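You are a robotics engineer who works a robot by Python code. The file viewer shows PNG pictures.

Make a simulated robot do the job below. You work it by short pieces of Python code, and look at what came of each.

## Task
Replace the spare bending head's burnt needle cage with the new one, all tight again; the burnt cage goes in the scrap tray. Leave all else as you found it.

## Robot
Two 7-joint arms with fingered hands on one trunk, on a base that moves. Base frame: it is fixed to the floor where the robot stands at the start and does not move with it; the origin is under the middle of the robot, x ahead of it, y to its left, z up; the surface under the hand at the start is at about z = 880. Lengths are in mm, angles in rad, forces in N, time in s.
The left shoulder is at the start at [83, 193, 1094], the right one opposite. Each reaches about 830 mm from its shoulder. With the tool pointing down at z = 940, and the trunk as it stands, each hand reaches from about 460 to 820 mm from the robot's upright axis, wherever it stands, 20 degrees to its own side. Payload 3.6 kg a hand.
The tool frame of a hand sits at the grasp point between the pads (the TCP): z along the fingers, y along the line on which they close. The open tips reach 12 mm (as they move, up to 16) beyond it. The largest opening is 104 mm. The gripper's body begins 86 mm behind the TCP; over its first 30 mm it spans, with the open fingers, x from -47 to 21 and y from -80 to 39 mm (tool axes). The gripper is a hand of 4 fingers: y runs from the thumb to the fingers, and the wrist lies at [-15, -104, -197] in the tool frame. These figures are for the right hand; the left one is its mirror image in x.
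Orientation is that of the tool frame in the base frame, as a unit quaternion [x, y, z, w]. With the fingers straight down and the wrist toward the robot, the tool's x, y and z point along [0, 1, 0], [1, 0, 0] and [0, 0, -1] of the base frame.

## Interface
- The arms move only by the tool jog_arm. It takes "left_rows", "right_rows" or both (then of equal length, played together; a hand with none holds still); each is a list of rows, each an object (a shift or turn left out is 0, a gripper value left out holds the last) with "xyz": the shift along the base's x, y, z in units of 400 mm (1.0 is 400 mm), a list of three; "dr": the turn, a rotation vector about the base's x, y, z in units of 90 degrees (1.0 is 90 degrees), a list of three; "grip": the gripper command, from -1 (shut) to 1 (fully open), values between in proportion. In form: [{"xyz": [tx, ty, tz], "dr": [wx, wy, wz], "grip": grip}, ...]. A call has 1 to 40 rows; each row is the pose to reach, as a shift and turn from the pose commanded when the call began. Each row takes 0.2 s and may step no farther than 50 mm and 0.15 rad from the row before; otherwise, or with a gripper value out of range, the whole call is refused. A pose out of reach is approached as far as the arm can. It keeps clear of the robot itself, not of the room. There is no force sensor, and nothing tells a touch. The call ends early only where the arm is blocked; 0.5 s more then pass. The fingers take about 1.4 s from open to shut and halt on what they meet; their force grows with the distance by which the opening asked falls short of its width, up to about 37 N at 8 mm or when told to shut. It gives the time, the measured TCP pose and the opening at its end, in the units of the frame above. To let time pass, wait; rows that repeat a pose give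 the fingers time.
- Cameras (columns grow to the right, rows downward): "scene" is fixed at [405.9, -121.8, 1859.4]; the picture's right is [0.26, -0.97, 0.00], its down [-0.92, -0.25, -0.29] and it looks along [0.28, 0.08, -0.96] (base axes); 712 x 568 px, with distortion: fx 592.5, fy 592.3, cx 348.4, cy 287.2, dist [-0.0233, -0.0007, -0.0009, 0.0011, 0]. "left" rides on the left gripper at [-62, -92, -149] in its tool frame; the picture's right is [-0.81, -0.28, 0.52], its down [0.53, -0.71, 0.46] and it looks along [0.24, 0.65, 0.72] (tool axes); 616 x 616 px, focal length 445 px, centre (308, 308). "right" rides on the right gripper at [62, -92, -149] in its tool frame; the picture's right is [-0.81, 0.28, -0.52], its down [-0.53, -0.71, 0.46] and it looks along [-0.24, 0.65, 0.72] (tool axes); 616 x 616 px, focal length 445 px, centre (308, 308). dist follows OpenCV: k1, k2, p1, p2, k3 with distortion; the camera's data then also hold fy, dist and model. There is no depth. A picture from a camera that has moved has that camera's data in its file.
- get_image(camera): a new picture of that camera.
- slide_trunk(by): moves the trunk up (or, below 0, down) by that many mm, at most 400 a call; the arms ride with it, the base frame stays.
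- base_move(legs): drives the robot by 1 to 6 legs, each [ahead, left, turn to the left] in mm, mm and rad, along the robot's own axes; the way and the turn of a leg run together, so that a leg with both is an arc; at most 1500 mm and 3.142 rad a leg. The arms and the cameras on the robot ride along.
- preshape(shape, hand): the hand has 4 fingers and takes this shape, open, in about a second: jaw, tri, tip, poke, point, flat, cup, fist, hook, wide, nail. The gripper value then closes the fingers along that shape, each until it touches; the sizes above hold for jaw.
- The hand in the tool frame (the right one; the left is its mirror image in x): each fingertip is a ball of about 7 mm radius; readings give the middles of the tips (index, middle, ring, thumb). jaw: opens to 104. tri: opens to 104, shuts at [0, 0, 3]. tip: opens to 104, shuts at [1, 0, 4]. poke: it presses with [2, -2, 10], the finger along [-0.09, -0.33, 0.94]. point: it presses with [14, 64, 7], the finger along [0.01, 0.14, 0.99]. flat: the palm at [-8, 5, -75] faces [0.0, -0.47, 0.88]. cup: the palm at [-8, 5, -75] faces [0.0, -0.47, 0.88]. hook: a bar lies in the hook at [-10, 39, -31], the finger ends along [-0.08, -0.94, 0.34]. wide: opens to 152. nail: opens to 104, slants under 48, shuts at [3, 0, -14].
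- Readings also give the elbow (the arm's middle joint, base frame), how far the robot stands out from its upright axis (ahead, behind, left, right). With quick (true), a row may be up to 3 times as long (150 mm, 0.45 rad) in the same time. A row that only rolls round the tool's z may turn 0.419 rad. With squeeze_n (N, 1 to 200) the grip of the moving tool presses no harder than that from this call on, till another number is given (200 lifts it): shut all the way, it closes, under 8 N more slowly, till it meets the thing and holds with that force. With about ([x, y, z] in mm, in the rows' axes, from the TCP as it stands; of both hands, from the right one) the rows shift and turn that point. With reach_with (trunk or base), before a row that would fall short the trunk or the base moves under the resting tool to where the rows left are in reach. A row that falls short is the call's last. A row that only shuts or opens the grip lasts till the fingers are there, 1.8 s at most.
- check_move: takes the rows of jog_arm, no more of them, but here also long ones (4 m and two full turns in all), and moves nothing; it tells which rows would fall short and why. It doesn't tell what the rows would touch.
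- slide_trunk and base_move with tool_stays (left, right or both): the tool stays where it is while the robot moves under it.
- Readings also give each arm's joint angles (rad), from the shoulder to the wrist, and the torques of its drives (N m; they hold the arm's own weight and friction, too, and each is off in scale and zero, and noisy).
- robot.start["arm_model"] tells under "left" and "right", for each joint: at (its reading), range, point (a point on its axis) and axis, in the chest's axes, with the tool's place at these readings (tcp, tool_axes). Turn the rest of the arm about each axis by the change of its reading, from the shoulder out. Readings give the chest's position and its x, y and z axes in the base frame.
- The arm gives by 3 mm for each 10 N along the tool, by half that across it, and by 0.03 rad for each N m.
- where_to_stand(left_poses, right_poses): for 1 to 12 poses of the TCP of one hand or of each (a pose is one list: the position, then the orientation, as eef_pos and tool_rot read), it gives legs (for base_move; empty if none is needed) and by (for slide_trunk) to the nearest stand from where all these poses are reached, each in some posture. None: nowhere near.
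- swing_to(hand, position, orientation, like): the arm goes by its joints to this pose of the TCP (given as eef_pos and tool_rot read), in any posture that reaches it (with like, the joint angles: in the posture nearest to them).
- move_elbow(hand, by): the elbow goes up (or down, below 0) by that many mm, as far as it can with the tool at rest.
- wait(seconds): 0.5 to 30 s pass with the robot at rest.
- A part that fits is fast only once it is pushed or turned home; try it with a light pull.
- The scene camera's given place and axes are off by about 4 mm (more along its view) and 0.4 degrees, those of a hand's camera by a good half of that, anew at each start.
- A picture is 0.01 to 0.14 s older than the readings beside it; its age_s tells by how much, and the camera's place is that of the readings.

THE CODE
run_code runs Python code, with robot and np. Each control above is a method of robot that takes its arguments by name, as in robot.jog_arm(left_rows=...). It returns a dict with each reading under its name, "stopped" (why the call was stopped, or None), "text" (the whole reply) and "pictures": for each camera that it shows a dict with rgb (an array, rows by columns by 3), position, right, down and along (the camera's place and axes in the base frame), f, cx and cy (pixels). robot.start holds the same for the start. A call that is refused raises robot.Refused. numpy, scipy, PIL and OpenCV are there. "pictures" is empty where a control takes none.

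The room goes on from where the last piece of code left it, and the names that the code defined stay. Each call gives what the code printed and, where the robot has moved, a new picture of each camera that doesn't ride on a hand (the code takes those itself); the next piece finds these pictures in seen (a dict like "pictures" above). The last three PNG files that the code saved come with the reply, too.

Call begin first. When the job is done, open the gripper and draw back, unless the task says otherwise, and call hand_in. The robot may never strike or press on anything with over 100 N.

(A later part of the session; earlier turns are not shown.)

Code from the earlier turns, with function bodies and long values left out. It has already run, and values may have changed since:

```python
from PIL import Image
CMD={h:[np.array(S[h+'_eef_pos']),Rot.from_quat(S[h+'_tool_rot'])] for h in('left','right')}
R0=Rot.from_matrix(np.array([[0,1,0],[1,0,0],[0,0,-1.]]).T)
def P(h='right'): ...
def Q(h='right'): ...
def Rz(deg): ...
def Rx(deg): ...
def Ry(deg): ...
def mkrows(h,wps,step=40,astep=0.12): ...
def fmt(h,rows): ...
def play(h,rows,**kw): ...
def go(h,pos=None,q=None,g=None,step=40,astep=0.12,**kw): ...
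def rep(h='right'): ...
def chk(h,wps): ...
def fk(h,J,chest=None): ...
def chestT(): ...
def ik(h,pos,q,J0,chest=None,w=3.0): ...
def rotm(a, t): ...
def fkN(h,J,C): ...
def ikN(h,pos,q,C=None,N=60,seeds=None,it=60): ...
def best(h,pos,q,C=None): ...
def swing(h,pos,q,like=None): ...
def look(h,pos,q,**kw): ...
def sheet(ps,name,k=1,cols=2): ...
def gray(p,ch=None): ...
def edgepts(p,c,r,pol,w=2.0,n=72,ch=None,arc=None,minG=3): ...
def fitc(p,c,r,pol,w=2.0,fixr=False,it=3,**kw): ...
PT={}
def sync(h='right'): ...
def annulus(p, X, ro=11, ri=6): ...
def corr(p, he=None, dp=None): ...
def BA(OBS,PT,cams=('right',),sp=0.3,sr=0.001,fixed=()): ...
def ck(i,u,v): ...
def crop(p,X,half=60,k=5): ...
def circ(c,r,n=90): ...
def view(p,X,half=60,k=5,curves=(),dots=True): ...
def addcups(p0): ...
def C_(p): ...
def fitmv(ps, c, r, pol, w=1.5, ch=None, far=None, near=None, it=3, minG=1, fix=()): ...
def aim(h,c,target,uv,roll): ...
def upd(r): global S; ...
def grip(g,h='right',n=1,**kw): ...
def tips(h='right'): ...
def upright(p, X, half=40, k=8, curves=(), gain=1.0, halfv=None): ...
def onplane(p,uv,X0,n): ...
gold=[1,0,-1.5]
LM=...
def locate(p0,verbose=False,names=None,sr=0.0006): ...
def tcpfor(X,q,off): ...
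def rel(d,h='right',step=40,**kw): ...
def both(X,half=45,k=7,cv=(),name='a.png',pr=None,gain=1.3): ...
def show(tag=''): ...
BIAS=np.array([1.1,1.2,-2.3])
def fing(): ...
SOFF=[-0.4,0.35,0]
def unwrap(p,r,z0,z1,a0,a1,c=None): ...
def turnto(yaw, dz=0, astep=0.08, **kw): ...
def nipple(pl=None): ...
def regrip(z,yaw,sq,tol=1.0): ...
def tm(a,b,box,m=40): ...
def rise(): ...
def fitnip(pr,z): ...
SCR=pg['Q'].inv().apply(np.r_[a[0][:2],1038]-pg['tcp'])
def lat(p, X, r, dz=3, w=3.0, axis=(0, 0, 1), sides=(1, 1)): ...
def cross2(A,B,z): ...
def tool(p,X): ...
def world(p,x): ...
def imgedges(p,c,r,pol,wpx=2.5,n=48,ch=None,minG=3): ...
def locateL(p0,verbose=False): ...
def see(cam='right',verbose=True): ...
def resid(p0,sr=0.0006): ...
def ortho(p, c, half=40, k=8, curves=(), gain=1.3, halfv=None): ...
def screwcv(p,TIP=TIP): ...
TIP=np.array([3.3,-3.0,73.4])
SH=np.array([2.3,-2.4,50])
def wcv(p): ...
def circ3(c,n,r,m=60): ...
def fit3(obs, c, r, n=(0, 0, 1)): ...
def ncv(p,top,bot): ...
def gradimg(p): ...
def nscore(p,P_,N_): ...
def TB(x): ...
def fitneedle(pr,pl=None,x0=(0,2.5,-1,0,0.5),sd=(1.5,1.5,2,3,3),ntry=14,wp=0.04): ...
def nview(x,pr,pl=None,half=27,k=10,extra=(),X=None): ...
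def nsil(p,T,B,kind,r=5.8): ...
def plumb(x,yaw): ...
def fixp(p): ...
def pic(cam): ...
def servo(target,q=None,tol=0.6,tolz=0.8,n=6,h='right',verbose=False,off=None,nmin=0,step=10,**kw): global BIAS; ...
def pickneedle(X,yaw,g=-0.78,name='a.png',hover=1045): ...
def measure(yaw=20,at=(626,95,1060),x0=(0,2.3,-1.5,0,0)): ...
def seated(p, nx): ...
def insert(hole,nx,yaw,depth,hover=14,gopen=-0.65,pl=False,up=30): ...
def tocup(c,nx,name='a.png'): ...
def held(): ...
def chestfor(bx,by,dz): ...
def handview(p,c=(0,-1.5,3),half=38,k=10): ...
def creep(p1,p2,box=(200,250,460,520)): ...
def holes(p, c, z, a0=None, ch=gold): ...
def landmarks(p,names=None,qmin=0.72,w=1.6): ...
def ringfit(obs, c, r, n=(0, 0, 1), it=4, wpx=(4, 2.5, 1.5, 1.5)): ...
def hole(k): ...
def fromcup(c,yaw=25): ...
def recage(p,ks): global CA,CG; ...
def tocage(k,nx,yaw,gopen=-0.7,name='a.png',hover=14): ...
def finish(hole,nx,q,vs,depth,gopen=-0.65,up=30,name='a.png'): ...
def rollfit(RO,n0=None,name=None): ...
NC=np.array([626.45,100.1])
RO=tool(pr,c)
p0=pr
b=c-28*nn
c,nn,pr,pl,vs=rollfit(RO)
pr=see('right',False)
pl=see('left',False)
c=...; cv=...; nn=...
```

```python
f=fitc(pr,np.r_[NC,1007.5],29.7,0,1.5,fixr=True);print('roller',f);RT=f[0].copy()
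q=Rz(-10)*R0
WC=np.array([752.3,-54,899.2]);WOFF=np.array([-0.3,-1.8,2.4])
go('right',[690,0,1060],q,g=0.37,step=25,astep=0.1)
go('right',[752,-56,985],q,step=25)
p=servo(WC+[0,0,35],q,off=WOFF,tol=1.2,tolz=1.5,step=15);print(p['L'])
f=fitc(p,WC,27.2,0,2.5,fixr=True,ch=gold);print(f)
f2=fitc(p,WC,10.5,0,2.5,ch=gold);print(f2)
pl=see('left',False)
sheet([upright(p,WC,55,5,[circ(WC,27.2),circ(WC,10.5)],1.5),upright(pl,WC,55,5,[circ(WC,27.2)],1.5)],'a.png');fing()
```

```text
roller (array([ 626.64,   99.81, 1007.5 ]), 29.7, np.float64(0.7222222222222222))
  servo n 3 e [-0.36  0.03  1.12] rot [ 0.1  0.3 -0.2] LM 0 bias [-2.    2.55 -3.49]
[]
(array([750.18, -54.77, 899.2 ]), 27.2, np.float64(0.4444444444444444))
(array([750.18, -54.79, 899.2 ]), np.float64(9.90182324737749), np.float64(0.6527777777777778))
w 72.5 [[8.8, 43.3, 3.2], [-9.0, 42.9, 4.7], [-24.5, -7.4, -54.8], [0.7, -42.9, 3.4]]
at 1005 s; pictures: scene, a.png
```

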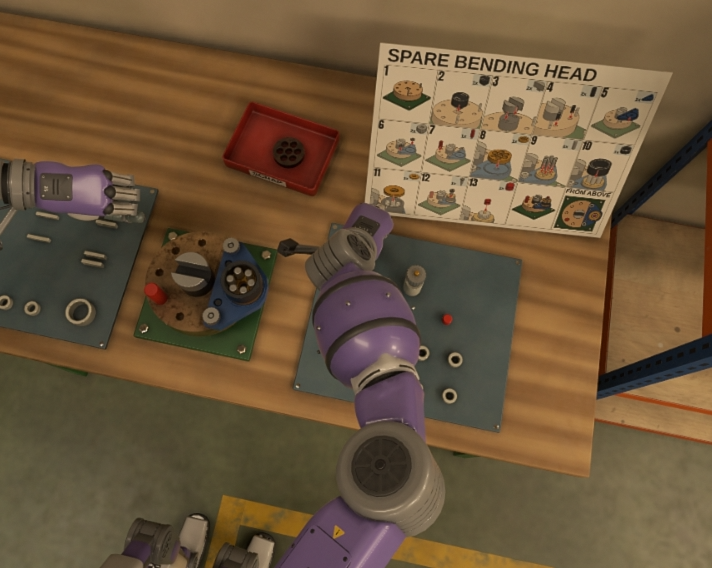

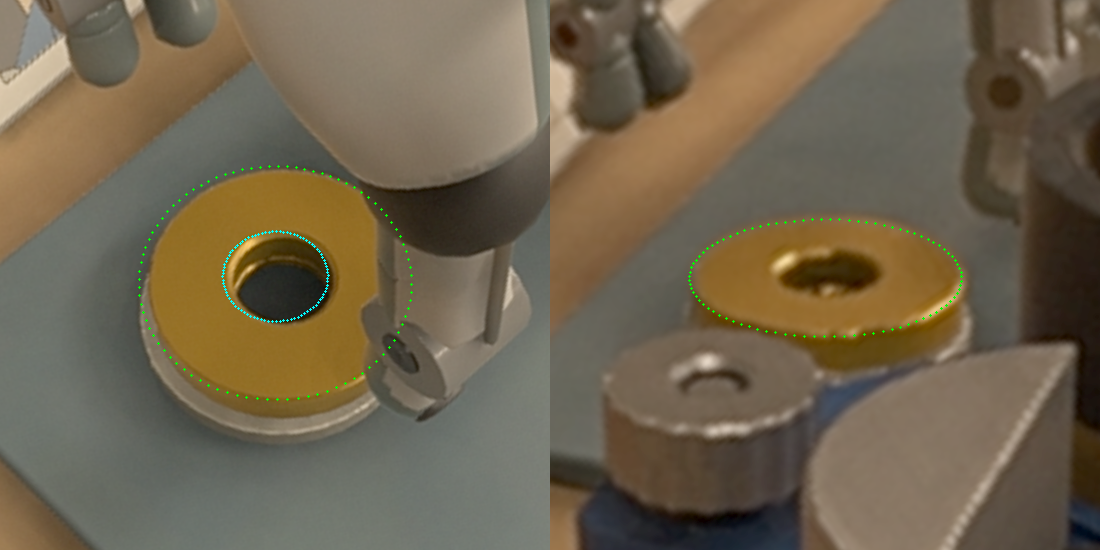

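```python
print(fitc(pl,WC,27.2,0,2,fixr=True,ch=gold))
print(fitc(p,[750.2,-54.8,899.2],27.2,0,1.5,ch=gold))
print(fitc(p,[750.2,-54.8,899.2],27.2,0,1.5,ch=gold,arc=(-60,120)))
print(p['tcp'],CMD['right'][0],P())
print(LM)
```

```text
(array([752.55, -54.05, 899.2 ]), 27.2, np.float64(0.2916666666666667))
(array([750.79, -54.48, 899.2 ]), np.float64(26.625776156655476), np.float64(0.6944444444444444))
(array([750.7 , -54.51, 899.2 ]), np.float64(26.675926574895925), np.float64(0.9722222222222222))
[754.47 -54.04 935.49] [756.21 -56.61 939.85] [755.1 -53.3 938. ]
{'nutA': (3.05, -1, None), 'nutB': (3.0, -1, None), 'c0': (11.5, -1, None), 'c1': (11.5, -1, None), 'c2': (11.5, -1, None), 'c3': (11.5, -1, None), 'c4': (11.5, -1, None), 'c5': (11.5, -1, None), 'dowA': (np.float64(6.3478411250738365), 1, [0, 0, 1]), 'dowB': (np.float64(6.292161112725725), 1, [0, 0, 1])}
at 1005 s; pictures: none, as the robot has not moved
```

```python
q=Rz(-30)*R0
go('right',WC+[0,0,35]-q.apply(WOFF)-BIAS,q,step=15,astep=0.08)
p=see('right',True);print(p['L'],p['tcp'],P())
print(fitc(p,WC,27.2,0,2.5,ch=gold))
Image.fromarray(p['rgb']).save('a.png')
print({k:np.round(v,1) for k,v in PT.items()})
```

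```text
loc right [] dp [0. 0. 0.] tcp [753.93 -55.21 936.06] res None
[] [753.93 -55.21 936.06] [754.4 -54.4 937. ]
(array([750.35, -55.29, 899.2 ]), np.float64(26.785353252040164), np.float64(0.6666666666666666))
{'c0': array([ 611.3, -142.4,  896.6]), 'c1': array([ 614.7, -197.5,  896.6]), 'c2': array([ 618.1, -252.6,  896.7]), 'c3': array([ 551.2, -146.1,  896.5]), 'c4': array([ 554.6, -201.2,  896.5]), 'c5': array([ 558. , -256.4,  896.7]), 'tall': array([ 722.8, -155.5,  924.6]), 'cap': array([ 626.1,  100.4, 1042.5]), 'nutA': array([566.1, 131.2, 981.9]), 'nutB': array([682.4, 138.5, 982.1]), 'dowA': array([592.2, 132.4, 966.9]), 'boltA': array([542.3,  90.7, 892.6]), 'boltB': array([711.1, 101.7, 892. ]), 'ring': array([751.8, -52.9, 890.2]), 'dowB': array([656.3, 136.5, 966.8]), 'gcage': array([687.1, -86. , 896.5])}
at 1007 s; pictures: scene, a.png
```

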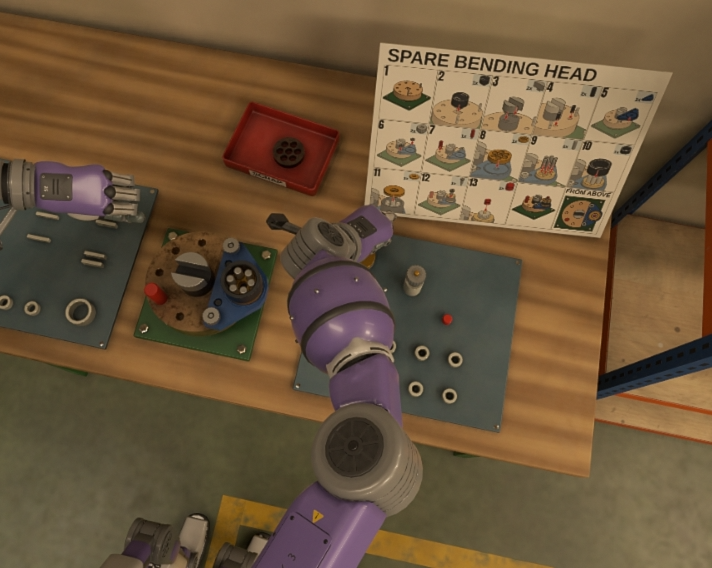

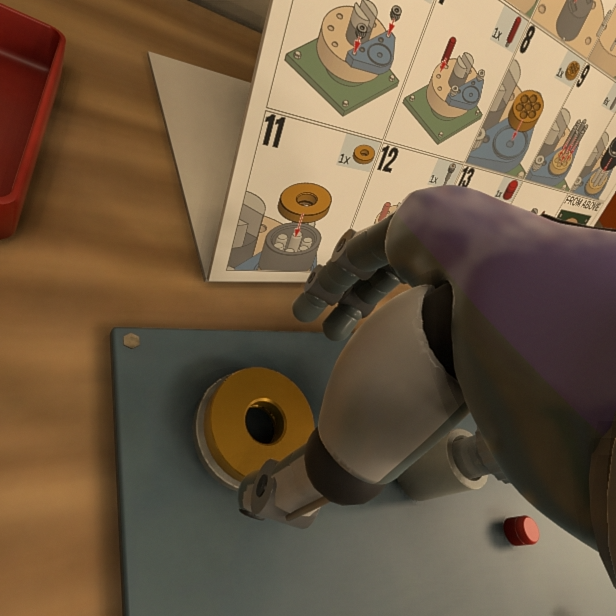

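```python
def wsee(z=899.2,r=26.8):
    p=see('right',False);c=np.array([*WE,z]);f=fitc(p,c,r,0,2.5,fixr=True,ch=gold);g=fitc(p,f[0],r,0,1.2,ch=gold)
    print('  washer',f[0],round(f[2],2),'free r',round(g[1],2),'in tool',tool(p,f[0]),'tcp',p['tcp']);return p,f[0]
WE=np.array([750.4,-55.2])
p,c=wsee()
d=c+[0,0,12]-world(p,WOFF);rel(d,step=6)
p,c=wsee();d=c-world(p,WOFF);rel(d,step=3)
p,c=wsee();pl=see('left',False);fing()
tips=np.array([world(p,np.array(t)+[0,0,3]) for t in [[8.8,43.3,3.2],[-9,42.9,4.7],[0.7,-42.9,3.4]]])
sheet([upright(p,c,60,5,[circ(c,27.2)],1.5),upright(pl,WC,60,5,[circ(WC,27.2),tips,tips-[0,0,7]],1.5)],'a.png')
```

```text
washer [750.34 -55.28 899.2 ] 0.68 free r 26.79 in tool [-1.91 -3.49 36.82] tcp [753.93 -55.21 936.06]
  washer [751.82 -53.85 899.2 ] 0.54 free r 26.94 in tool [-0.34 -1.62 16.41] tcp [753.22 -54.31 915.63]
  washer [752.71 -55.28 899.2 ] 0.47 free r 26.8 in tool [-1.15 -1.07  1.37] tcp [754.2  -54.81 900.58]
w 72.5 [[8.8, 43.3, 3.2], [-9.0, 42.9, 4.7], [-24.5, -7.4, -54.8], [0.7, -42.9, 3.4]]
at 1009 s; pictures: scene, a.png
```

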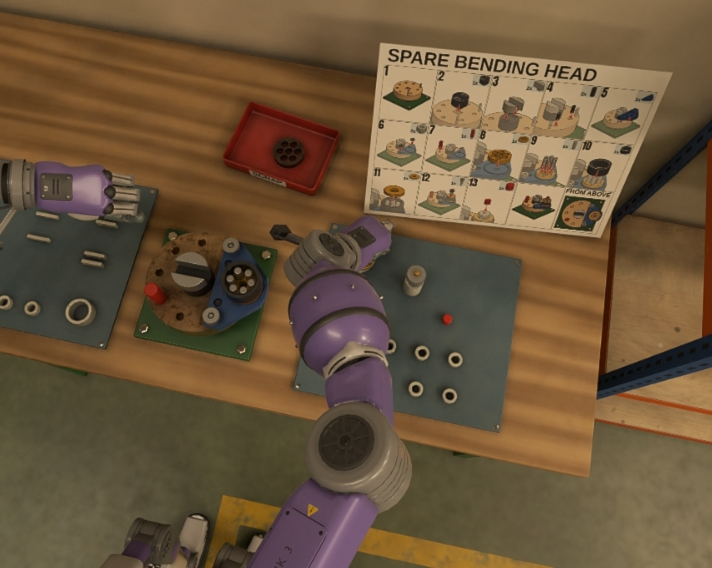

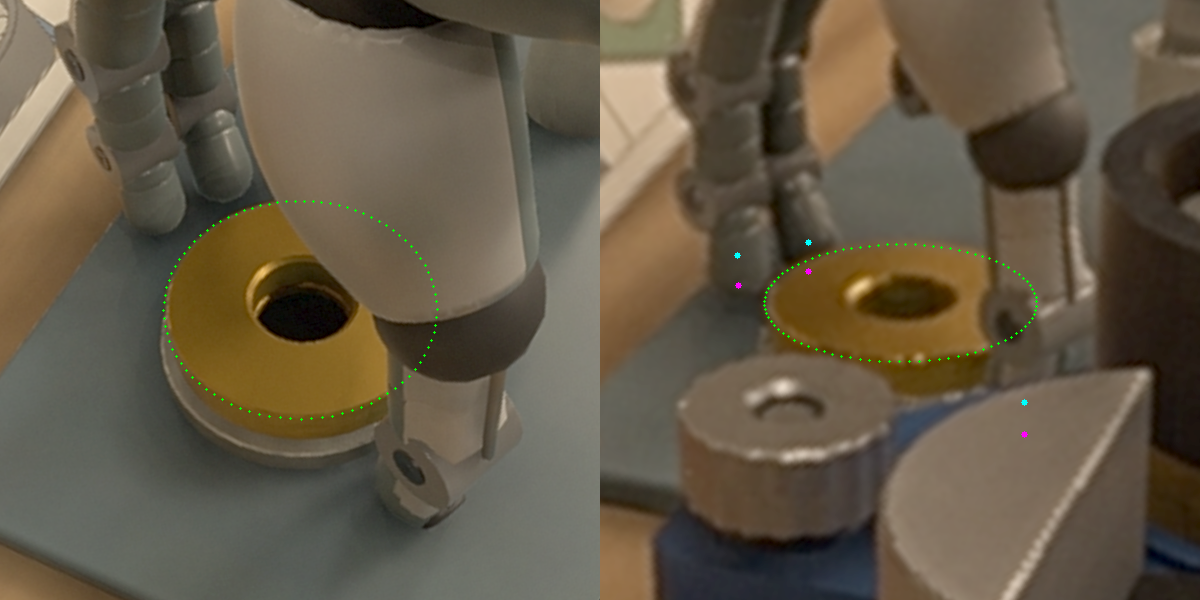

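```python
WO=tool(p,c)
grip(-1,squeeze_n=10);upd(robot.wait(seconds=1.2));fing()
p1=see('right',False)
rel([0,0,7],step=1.5);upd(robot.wait(seconds=1.0));fing()
p2=see('right',False);print('creep',creep(p1,p2))
upd(robot.wait(seconds=4.0));p3=see('right',False);print('creep',creep(p2,p3));fing()
X=world(p3,WO);pl=see('left',False)
sheet([upright(p3,X,60,5,[circ(X,27.2)],1.5),upright(pl,X,60,5,[circ(X,27.2)],1.5)],'a.png')
```

```text
w 46.6 [[9.1, 26.6, 3.4], [-8.6, 27.2, 3.8], [-24.5, -6.2, -60.2], [-0.2, -35.8, 3.4]]
w 42.2 [[8.7, 24.7, 4.1], [-9.3, 26.0, 4.7], [-25.2, -4.7, -66.1], [0.0, -35.3, 3.4]]
creep (array([0.2, 1.1]), 0.96)
creep (array([0., 0.]), 1.0)
w 42.2 [[8.7, 24.7, 4.1], [-9.3, 26.0, 4.7], [-25.2, -4.7, -66.1], [0.0, -35.3, 3.4]]
at 1019 s; pictures: scene, a.png
```

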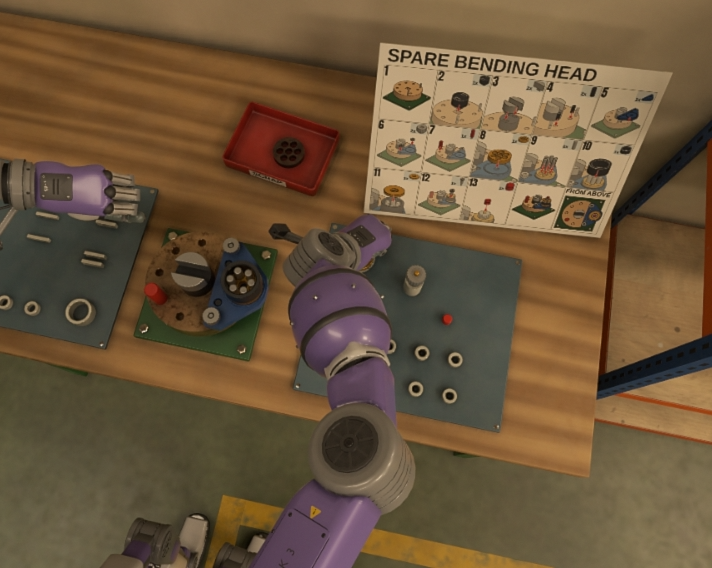

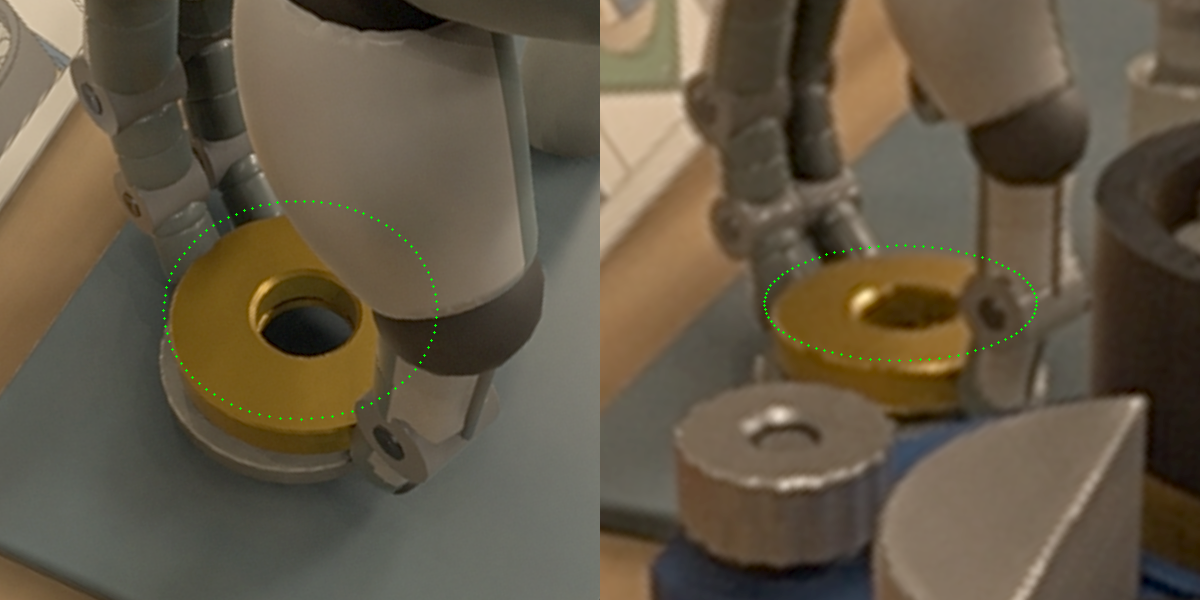

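```python
def washfit(WO,n0=(0,0,1),useleft=True,pr=None):
    pr=pr or see('right',False);pl=see('left',False)
    c=world(pr,WO)
    obs=[(pr,0.3,27.0,(-165,-50),gold),(pr,0.6,27.2,(-50,15),None),(pr,8.6,27.0,(-60,10),gold)]
    if useleft: obs+=[(pl,8.6,27.0,(-50,20),gold),(pl,0.3,27.0,(150,230),gold)]
    c,nn,cv=ringfit(obs,c,27.2,n=n0)
    vs=[upright(pr,c-[0,0,8],50,5.5,cv[0],1.6),upright(pl,c-[0,0,8],50,5.5,cv[1] if useleft else [],1.6)]
    return c,nn,pr,pl,vs
c,nn,pr,pl,vs=washfit(WO+[0,-2,1],useleft=False);print(tool(pr,c))
c,nn,pr,pl,vs=washfit(tool(pr,c),nn);print(tool(pr,c));sheet(vs,'a.png')
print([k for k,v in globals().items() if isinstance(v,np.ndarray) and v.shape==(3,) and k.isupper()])
```

```text
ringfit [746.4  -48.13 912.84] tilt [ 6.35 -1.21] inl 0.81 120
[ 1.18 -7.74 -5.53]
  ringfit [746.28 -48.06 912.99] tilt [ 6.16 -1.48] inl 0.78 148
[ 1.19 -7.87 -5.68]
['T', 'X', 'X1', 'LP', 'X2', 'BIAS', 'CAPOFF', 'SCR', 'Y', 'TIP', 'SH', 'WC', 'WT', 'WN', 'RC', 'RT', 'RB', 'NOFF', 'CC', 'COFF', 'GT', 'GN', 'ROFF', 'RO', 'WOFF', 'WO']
at 1019 s; pictures: a.png
```

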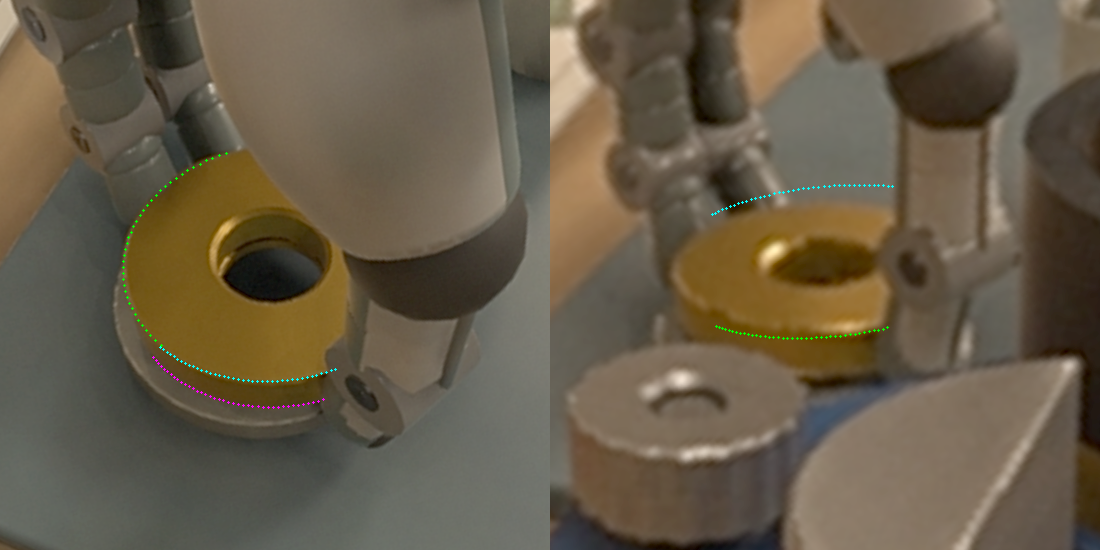

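```python
def washfit(c,n0=(0,0,1),pr=None,pl=None,la=(-50,20),lf=(150,235),wpx=(3,2,1.5,1.2)):
    pr=pr or see('right',False);pl=pl or see('left',False)
    obs=[(pr,0.5,27.1,(-160,-50),gold),(pr,0.6,27.1,(-50,15),None),(pr,8.5,27.1,(-60,10),gold),(pl,8.5,27.1,la,gold),(pl,0.5,27.1,lf,gold)]
    c,nn,cv=ringfit(obs,c,27.2,n=n0,wpx=wpx)
    vs=[upright(pr,c-[0,0,8],50,5.5,cv[0],1.6),upright(pl,c-[0,0,8],50,5.5,cv[1],1.6)]
    return c,nn,pr,pl,vs
c,nn,pr,pl,vs=washfit(np.array([751.3,-53.5,904.3]),(0.06,0,1));print(tool(pr,c),pr['tcp']);sheet(vs,'a.png')
```

```text
ringfit [748.77 -51.55 905.81] tilt [1.74 0.46] inl 0.92 168
[-0.63 -4.05  1.53] [752.58 -53.02 907.39]
at 1019 s; pictures: a.png
```

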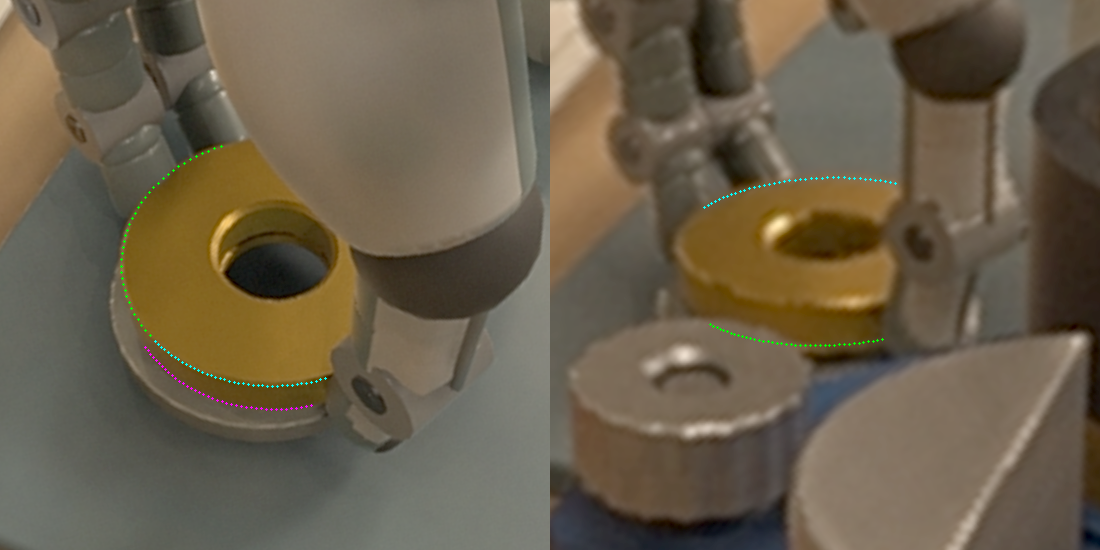

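```python
WO=tool(pr,c);WNt=pr['Q'].inv().apply(nn)
p0=pr
go('right',[735,-50,930],step=8);p1=see('right',False);print(creep(p0,p1));fing()
go('right',[680,-30,960],Rz(0)*R0,step=10,astep=0.06);p1=see('right',False);print(creep(p0,p1));fing()
d,m=creep(p0,p1);assert np.linalg.norm(d)<1.0
q=Rz(10)*R0
go('right',[660,-10,1045],q,step=12,astep=0.06);p1=see('right',False);print(creep(p0,p1));fing()
d,m=creep(p0,p1);assert np.linalg.norm(d)<1.0
BIAS=np.array([-0.8,3.5,-4.2])
p=servo([*RT[:2],1038],q,off=WO,tol=1.0,tolz=1.5,step=10);print(creep(p0,p));fing()
c,nn,pr,pl,vs=washfit(world(p,WO),p['Q'].apply(WNt),la=(-60,60),lf=(130,230));print(tool(pr,c),pr['tcp']);sheet(vs,'a.png')
```

```text
(array([ 0.1, -0.1]), 0.81)
w 42.2 [[8.7, 24.7, 4.1], [-9.3, 26.0, 4.7], [-25.2, -4.7, -66.1], [0.0, -35.3, 3.4]]
(array([ 0.1, -0.1]), 0.58)
w 42.2 [[8.7, 24.7, 4.1], [-9.3, 26.0, 4.7], [-25.2, -4.7, -66.1], [0.0, -35.3, 3.4]]
(array([ 0.4, -0.5]), 0.46)
w 43.3 [[8.7, 24.7, 4.1], [-9.3, 26.0, 4.7], [-24.9, -4.3, -66.6], [0.0, -35.3, 3.4]]
  servo n 1 e [-0.15  0.31 -0.24] rot [-0.2  0.5 -0.1] LM 4 bias [-0.83  3.05 -2.68]
(array([ 0.2, -0.4]), 0.71)
w 43.3 [[8.7, 24.7, 4.1], [-9.1, 23.8, 3.9], [-24.9, -4.3, -66.6], [0.0, -35.3, 3.4]]
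  ringfit [ 627.36   99.27 1037.7 ] tilt [-0.02  1.25] inl 0.81 177
[-0.97 -3.54  2.06] [ 630.66  100.85 1039.79]
at 1028 s; pictures: scene, a.png
```

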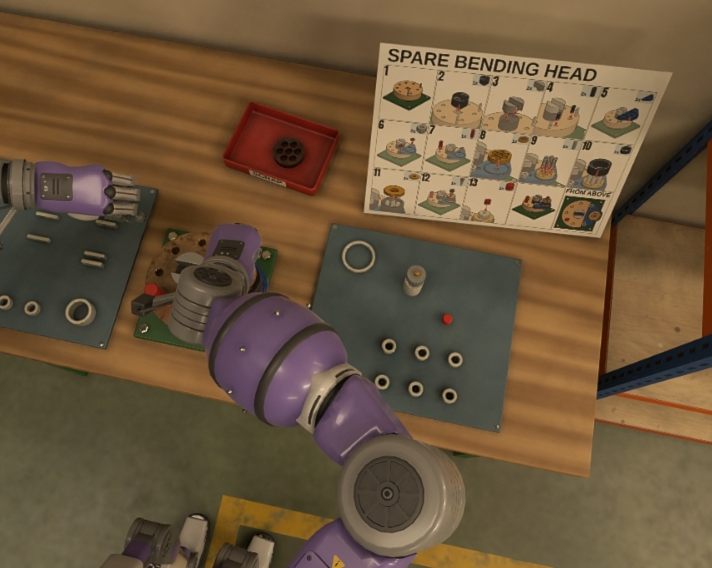

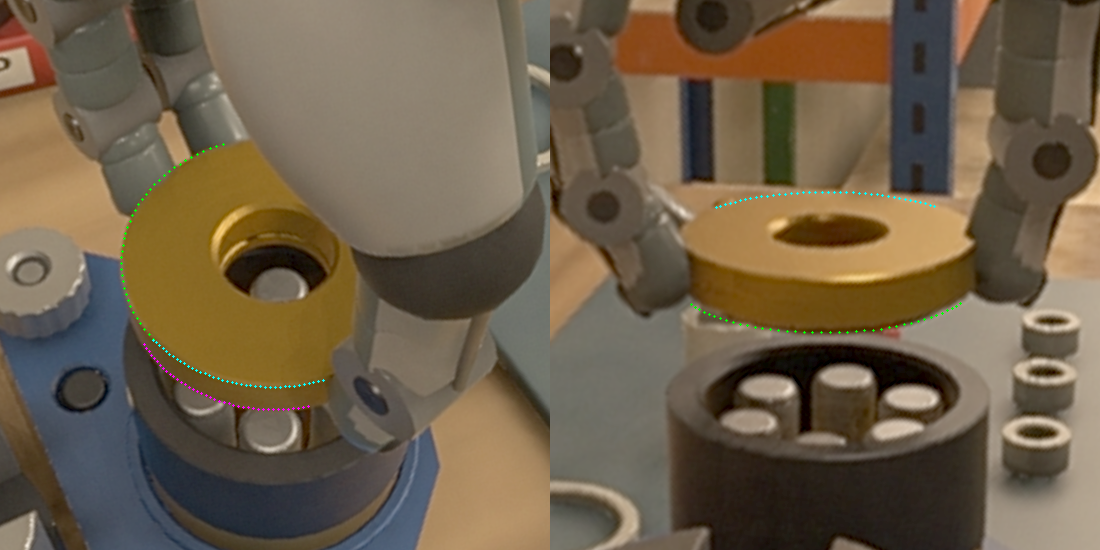

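```python
WO=tool(pr,c);WNt=pr['Q'].inv().apply(nn)
WG=np.array([626.55,100.05])
p=servo([*WG,1023],q,off=WO,tol=0.5,tolz=1.0,step=4,n=5)
c,nn,pr,pl,vs0=washfit(world(p,WO),p['Q'].apply(WNt),la=(-60,60),lf=(130,230));print(tool(pr,c))
rel([*np.clip(WG-c[:2],-0.8,0.8),1018.0-c[2]],step=1.0)
p=see('right',False)
c,nn,pr,pl,vs=washfit(world(p,WO),p['Q'].apply(WNt),la=(-60,60),lf=(130,230));print(tool(pr,c));fing();sheet(vs0+vs,'a.png')
```

```text
servo n 1 e [-0.38  0.23  0.4 ] rot [-0.1  0.4 -0.1] LM 4 bias [-0.84  3.46 -4.32]
  ringfit [ 626.62   99.84 1022.76] tilt [0.37 0.26] inl 0.8 178
[-0.91 -3.84  1.89]
  ringfit [ 627.05  100.67 1020.09] tilt [-0.37  1.57] inl 0.85 181
[-0.79 -3.98  1.51]
w 43.2 [[8.7, 24.7, 4.1], [-9.1, 23.8, 3.9], [-24.9, -4.3, -66.6], [0.0, -35.3, 3.4]]
at 1031 s; pictures: scene, a.png
```

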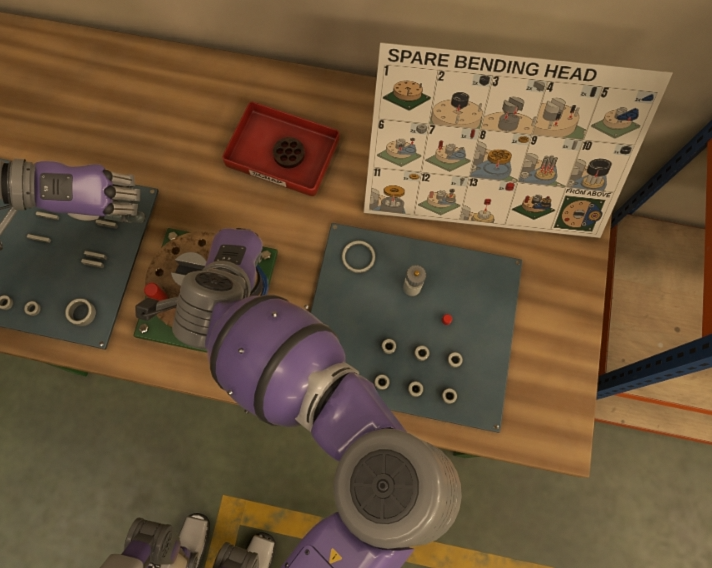

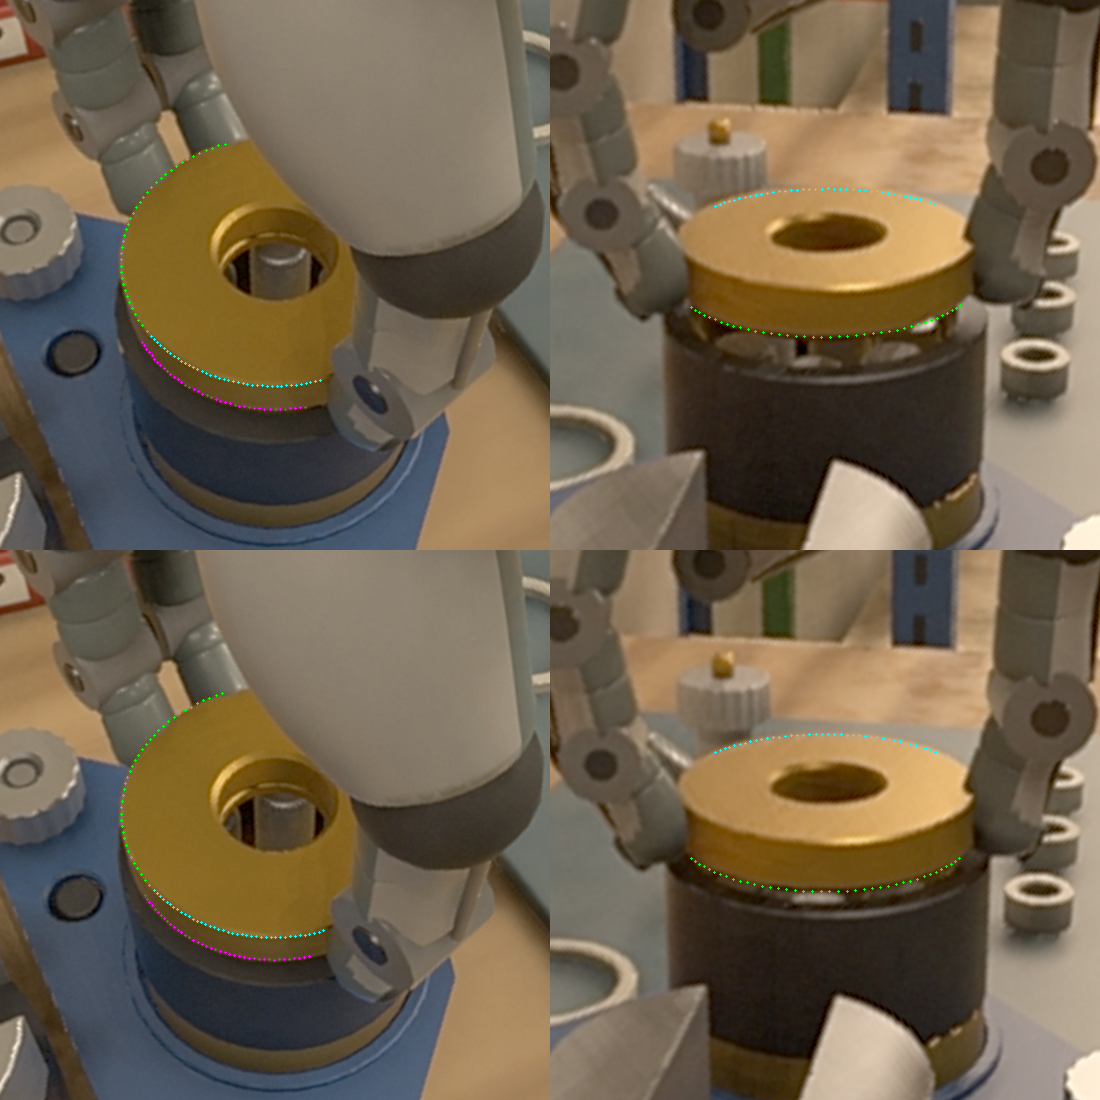

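```python
rel([-0.3,-0.7,0.6],step=1.0)
p=see('right',False)
c,nn,pr,pl,vs=washfit(world(p,WO),p['Q'].apply(WNt),la=(-60,60),lf=(130,230));print(tool(pr,c))
assert np.linalg.norm(c[:2]-RT[:2])<1.0
grip(0.37);upd(robot.wait(seconds=0.6));fing()
rel([0,0,22],step=5)
go('right',[615,80,1065],step=15)
c,nn,pr,pl,vs=washfit(np.r_[WG,1016.8],la=(-60,60),lf=(130,230));sheet(vs,'a.png')
```

```text
ringfit [ 625.39  100.2  1019.58] tilt [-0.83  2.42] inl 0.86 175
[-0.8  -3.71  1.87]
Traceback (most recent call last):
  File "code130", line 4, in <module>
    assert np.linalg.norm(c[:2]-RT[:2])<1.0
           ^^^^^^^^^^^^^^^^^^^^^^^^^^^^^^^^
AssertionError
at 1033 s; pictures: scene
```

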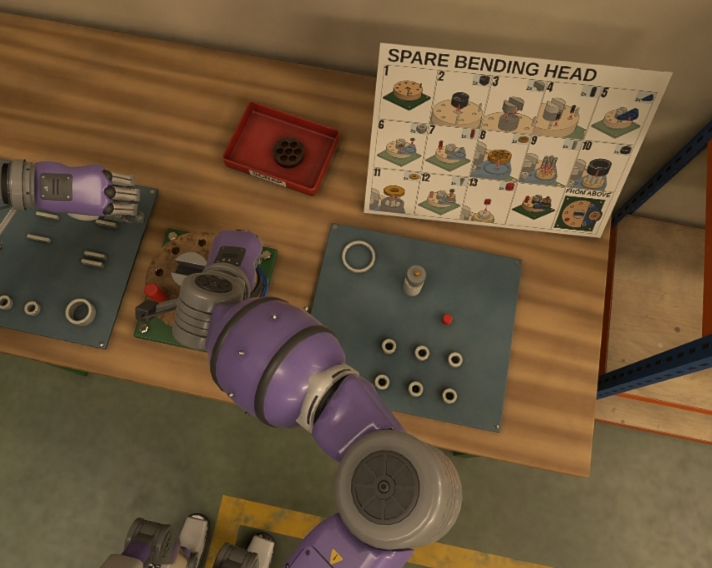

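```python
print(pr['L'],pl['L'],pr['tcp'],pr['dp'])
c2,n2,cv=ringfit([(pr,0.3,29.7,(-75,5),None),(pr,27.6,29.7,(-70,20),None),(pl,0.5,29.7,(-60,60),None)],RT,29.7,wpx=(2,1.5,1.2,1.2))
vs2=[upright(pr,c-[0,0,8],50,5.5,cv[0],1.8),upright(pl,c-[0,0,8],50,5.5,cv[1],1.8)]
sheet(vs+vs2,'a.png')
```

```text
['nutA', 'nutB', 'dowA', 'dowB'] [0, 1, 2, 3, 4, 5, 6, 7, 8, 9, 10, 11, 12, 13, 14] [ 628.88  101.63 1021.49] [ 0.39  0.7  -0.38 -0.   -0.   -0.  ]
  ringfit [ 625.9   100.4  1009.09] tilt [0.23 0.65] inl 0.94 106
at 1033 s; pictures: a.png
```

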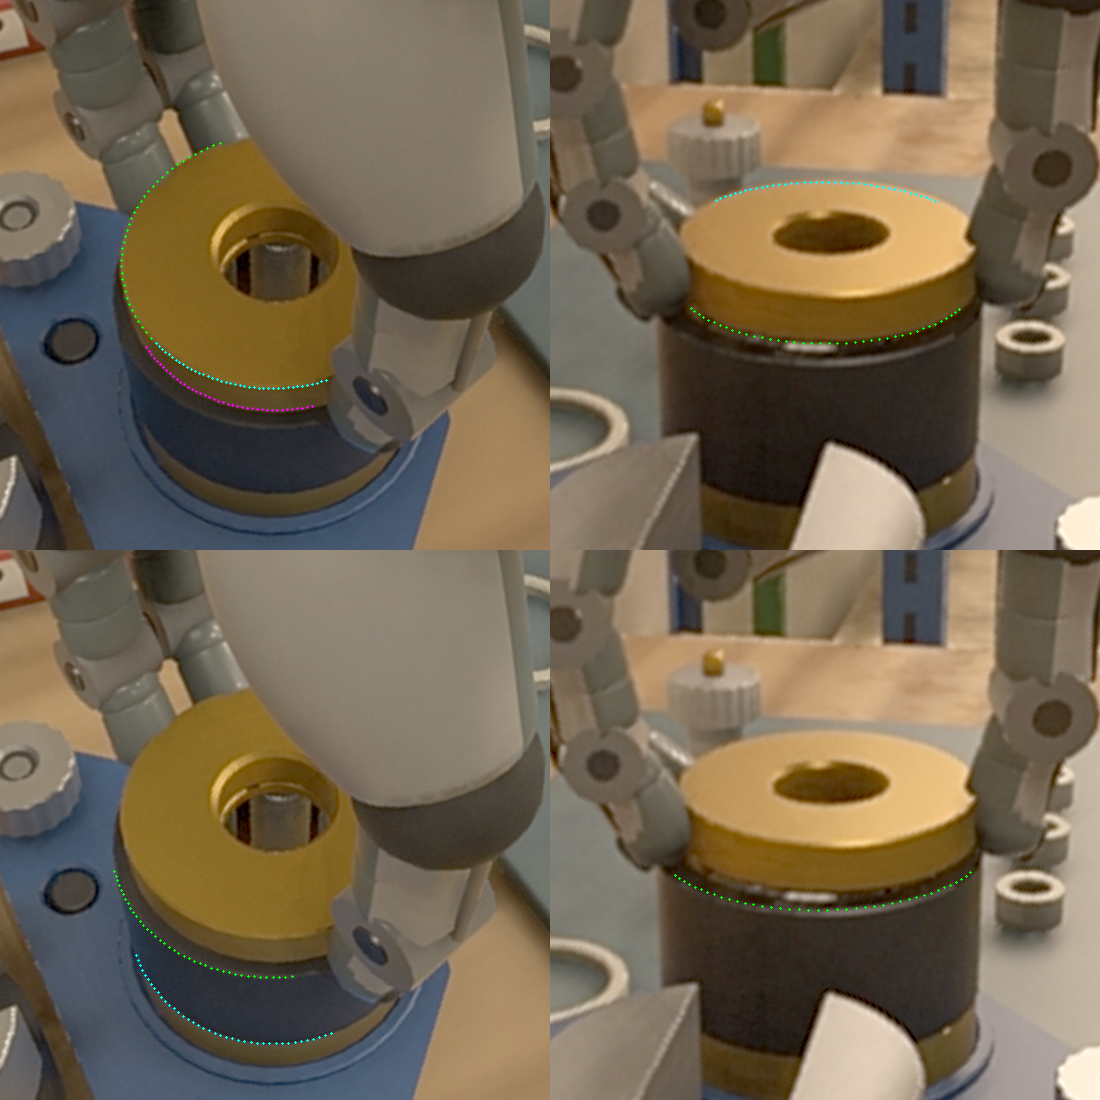

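```python
grip(0.37);upd(robot.wait(seconds=0.6));fing()
rel([0,0,22],step=5)
go('right',[615,80,1065],step=15)
c,nn,pr,pl,vs=washfit(np.r_[WG,1016.8],la=(-60,60),lf=(130,230));sheet(vs,'a.png')
print(fitc(pr,c,27.0,0,1.2,ch=gold),fitc(pr,c,11.3,0,1.5,ch=gold))
```

```text
w 72.6 [[8.8, 42.6, 4.4], [-9.2, 43.5, 3.5], [-25.2, -6.6, -56.1], [-0.5, -44.3, 3.1]]
  ringfit [ 626.85   99.77 1016.5 ] tilt [0.03 0.5 ] inl 0.88 183
(array([ 626.56,  100.07, 1016.5 ]), np.float64(26.84492645782493), np.float64(0.6527777777777777)) (array([ 626.3 ,   99.48, 1016.5 ]), np.float64(10.103349327881055), np.float64(0.5555555555555556))
at 1040 s; pictures: scene, a.png
```

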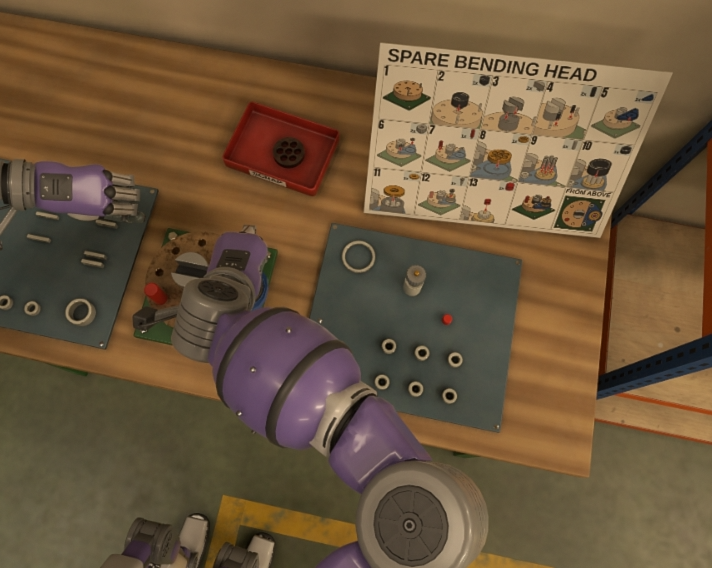

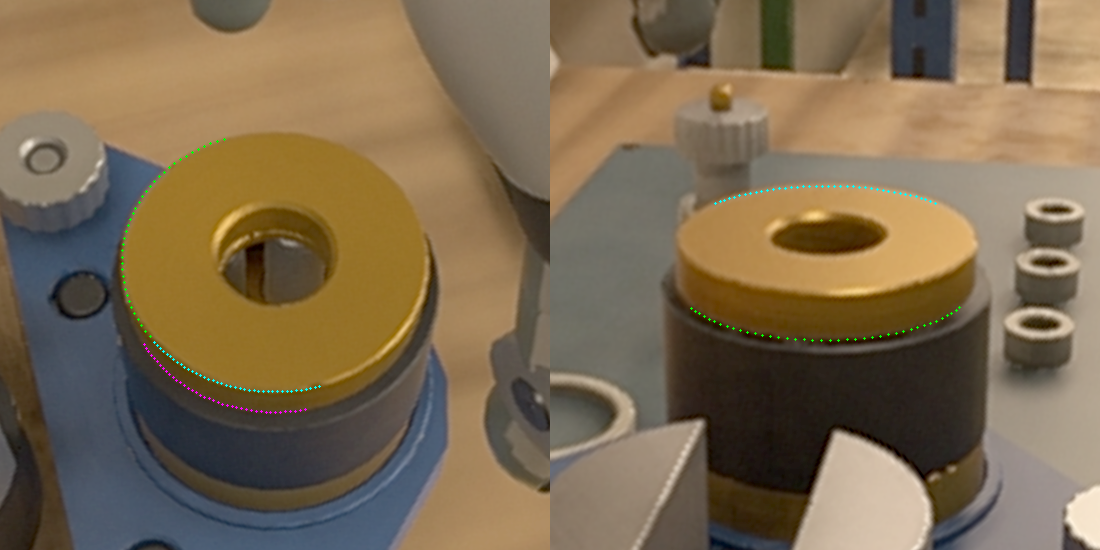

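```python
WHC=np.array([626.65,99.9,1016.6])
q=Rz(25)*R0
SC=np.array([722.8,-155.5,958.6]);print(SOFF,SCR,TIP,SH)
go('right',[700,-120,1060],q,g=0.0,step=25,astep=0.1)
p=servo(SC+[0,0,32],q,off=SOFF,tol=1.2,tolz=1.5,step=15);print(p['L'])
pl=see('left',False)
A=lat(p,SC-[0,0,7],15.8,dz=3);B=lat(pl,SC-[0,0,7],15.8,dz=3);print(A[2:],B[2:],cross2(A,B,SC[2]-7))
f=fitc(p,SC,15.3,0,2,fixr=True);print(f)
sheet([upright(p,SC,50,5.5,[circ(SC,15.5)],1.5),upright(pl,SC,50,5.5,[circ(SC,15.5)],1.5)],'a.png');fing()
```

```text
[-0.4, 0.35, 0] [ 0.56 -0.66  2.38] [ 3.3 -3.  73.4] [ 2.3 -2.4 50. ]
  servo n 0 e [ 0.19  0.39 -0.42] rot [-0.1  0.5 -0.4] LM 0 bias [-0.97  3.18 -4.02]
[]
(np.float64(12.3), np.float64(15.5), np.float64(-0.2)) (np.float64(10.1), np.float64(15.8), np.float64(0.1)) [ 722.63 -155.28  951.6 ]
(array([ 720.99, -155.14,  958.6 ]), 15.3, np.float64(0.4027777777777778))
w 51.3 [[8.6, 33.2, 3.7], [-9.0, 33.1, 4.2], [-25.3, -5.9, -55.6], [0.5, -34.6, 2.9]]
at 1044 s; pictures: scene, a.png
```

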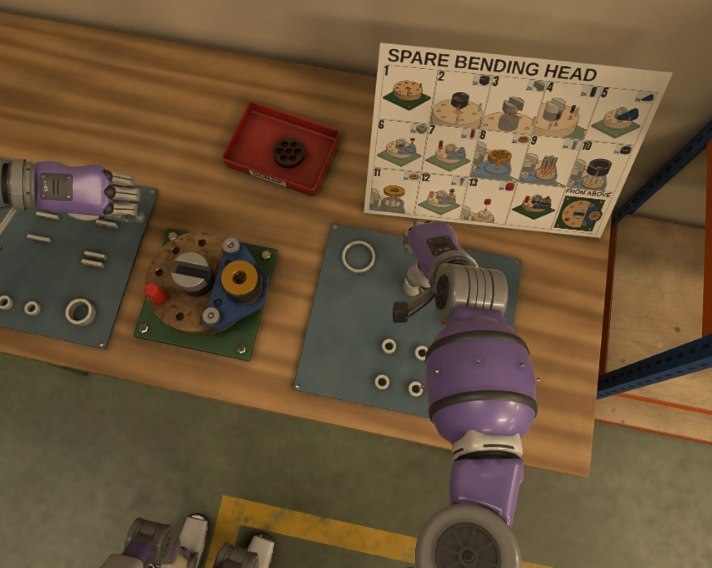

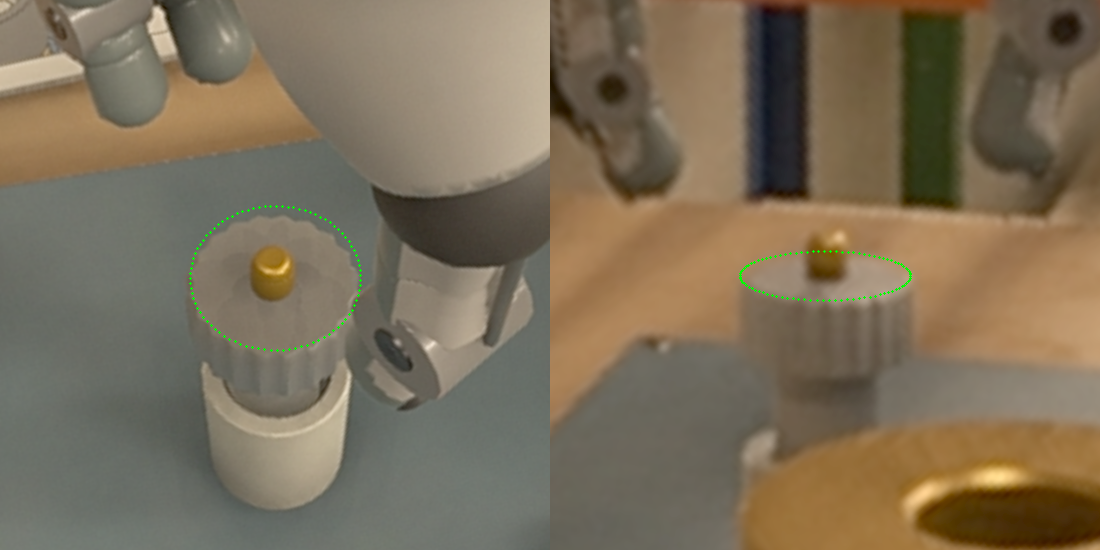

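```python
SE=np.array([721.3,-155.2,958.2])
def ssee():
    p=see('right',False);f=fitc(p,SE,15.3,0,2,fixr=True)
    print('  head',f[0],round(f[2],2),'in tool',tool(p,f[0]),'tcp',p['tcp']);return p,f[0]
p,c=ssee()
rel(c+[0,0,14]-world(p,SOFF),step=6)
p,c=ssee();rel(c-world(p,np.array(SOFF)+[0,0,-0.3]),step=3)
p,c=ssee();pl=see('left',False)
tips=np.array([world(p,np.array(t)+[0,0,3]) for t in [[8.6,33.2,3.7],[-9.0,33.1,4.2],[0.5,-34.6,2.9]]])
sheet([upright(p,c,50,5.5,[circ(c,15.3)],1.5),upright(pl,SC,50,5.5,[circ(SC,15.5),tips,tips-[0,0,7]],1.5)],'a.png');fing()
```

```text
head [ 721.24 -155.11  958.2 ] 0.47 in tool [ 0.95 -0.85 32.81] tcp [ 722.13 -155.68  991.01]
  head [ 722.41 -154.73  958.2 ] 0.43 in tool [-1.2   1.06 15.12] tcp [ 720.78 -154.12  973.3 ]
  head [ 723.12 -155.53  958.2 ] 0.33 in tool [-0.44 -1.02 -1.57] tcp [ 723.87 -154.69  956.64]
w 51.3 [[8.6, 33.2, 3.7], [-9.0, 33.1, 4.2], [-25.3, -5.9, -55.6], [0.5, -34.6, 2.9]]
at 1047 s; pictures: scene, a.png
```

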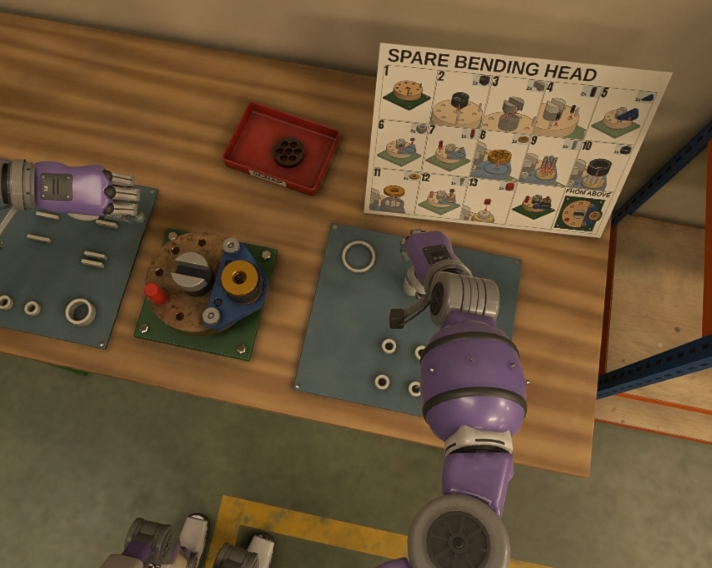

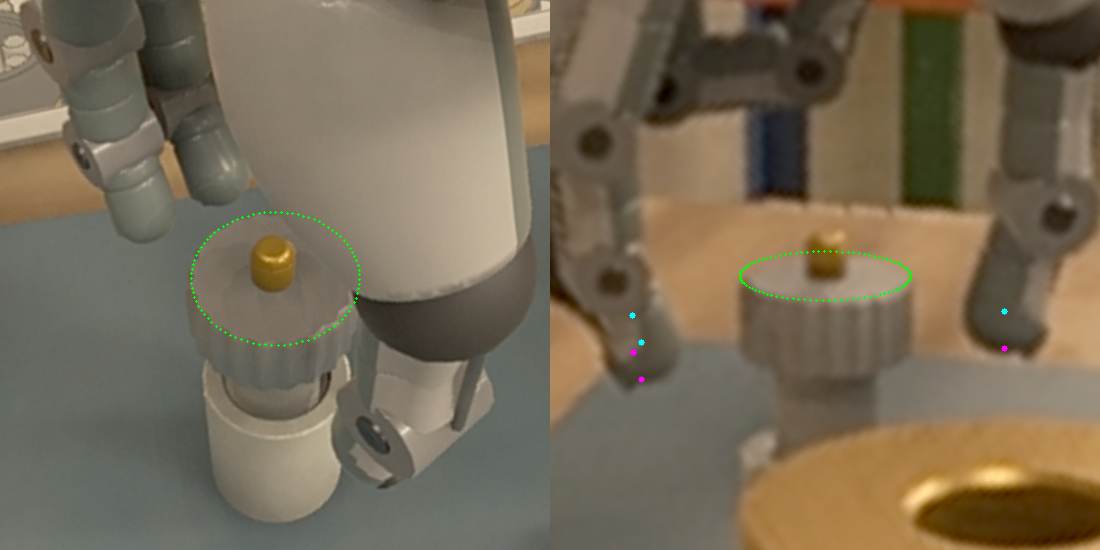

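```python
SO=tool(p,c)
grip(-1,squeeze_n=10);upd(robot.wait(seconds=1.2));fing()
p1=see('right',False)
rel([0,0,12],step=2.5);upd(robot.wait(seconds=0.6));fing()
p2=see('right',False);print('creep',creep(p1,p2))
upd(robot.wait(seconds=2.0));p3=see('right',False);print('creep',creep(p2,p3))
X=world(p3,SO);pl=see('left',False)
sheet([upright(p3,X,50,5.5,[circ(X,15.3)],1.5),upright(pl,X,50,5.5,[circ(X,15.3)],1.5)],'a.png')
```

```text
w 24.2 [[8.8, 17.5, 4.4], [-9.7, 18.4, 4.2], [-25.6, -4.3, -66.1], [0.0, -22.3, 3.0]]
w 22.9 [[9.0, 17.7, 4.6], [-9.7, 18.4, 4.2], [-25.2, -4.0, -65.7], [0.0, -22.3, 3.0]]
creep (array([-0.3,  0.4]), 0.97)
creep (array([0. , 0.1]), 0.99)
at 1054 s; pictures: scene, a.png
```

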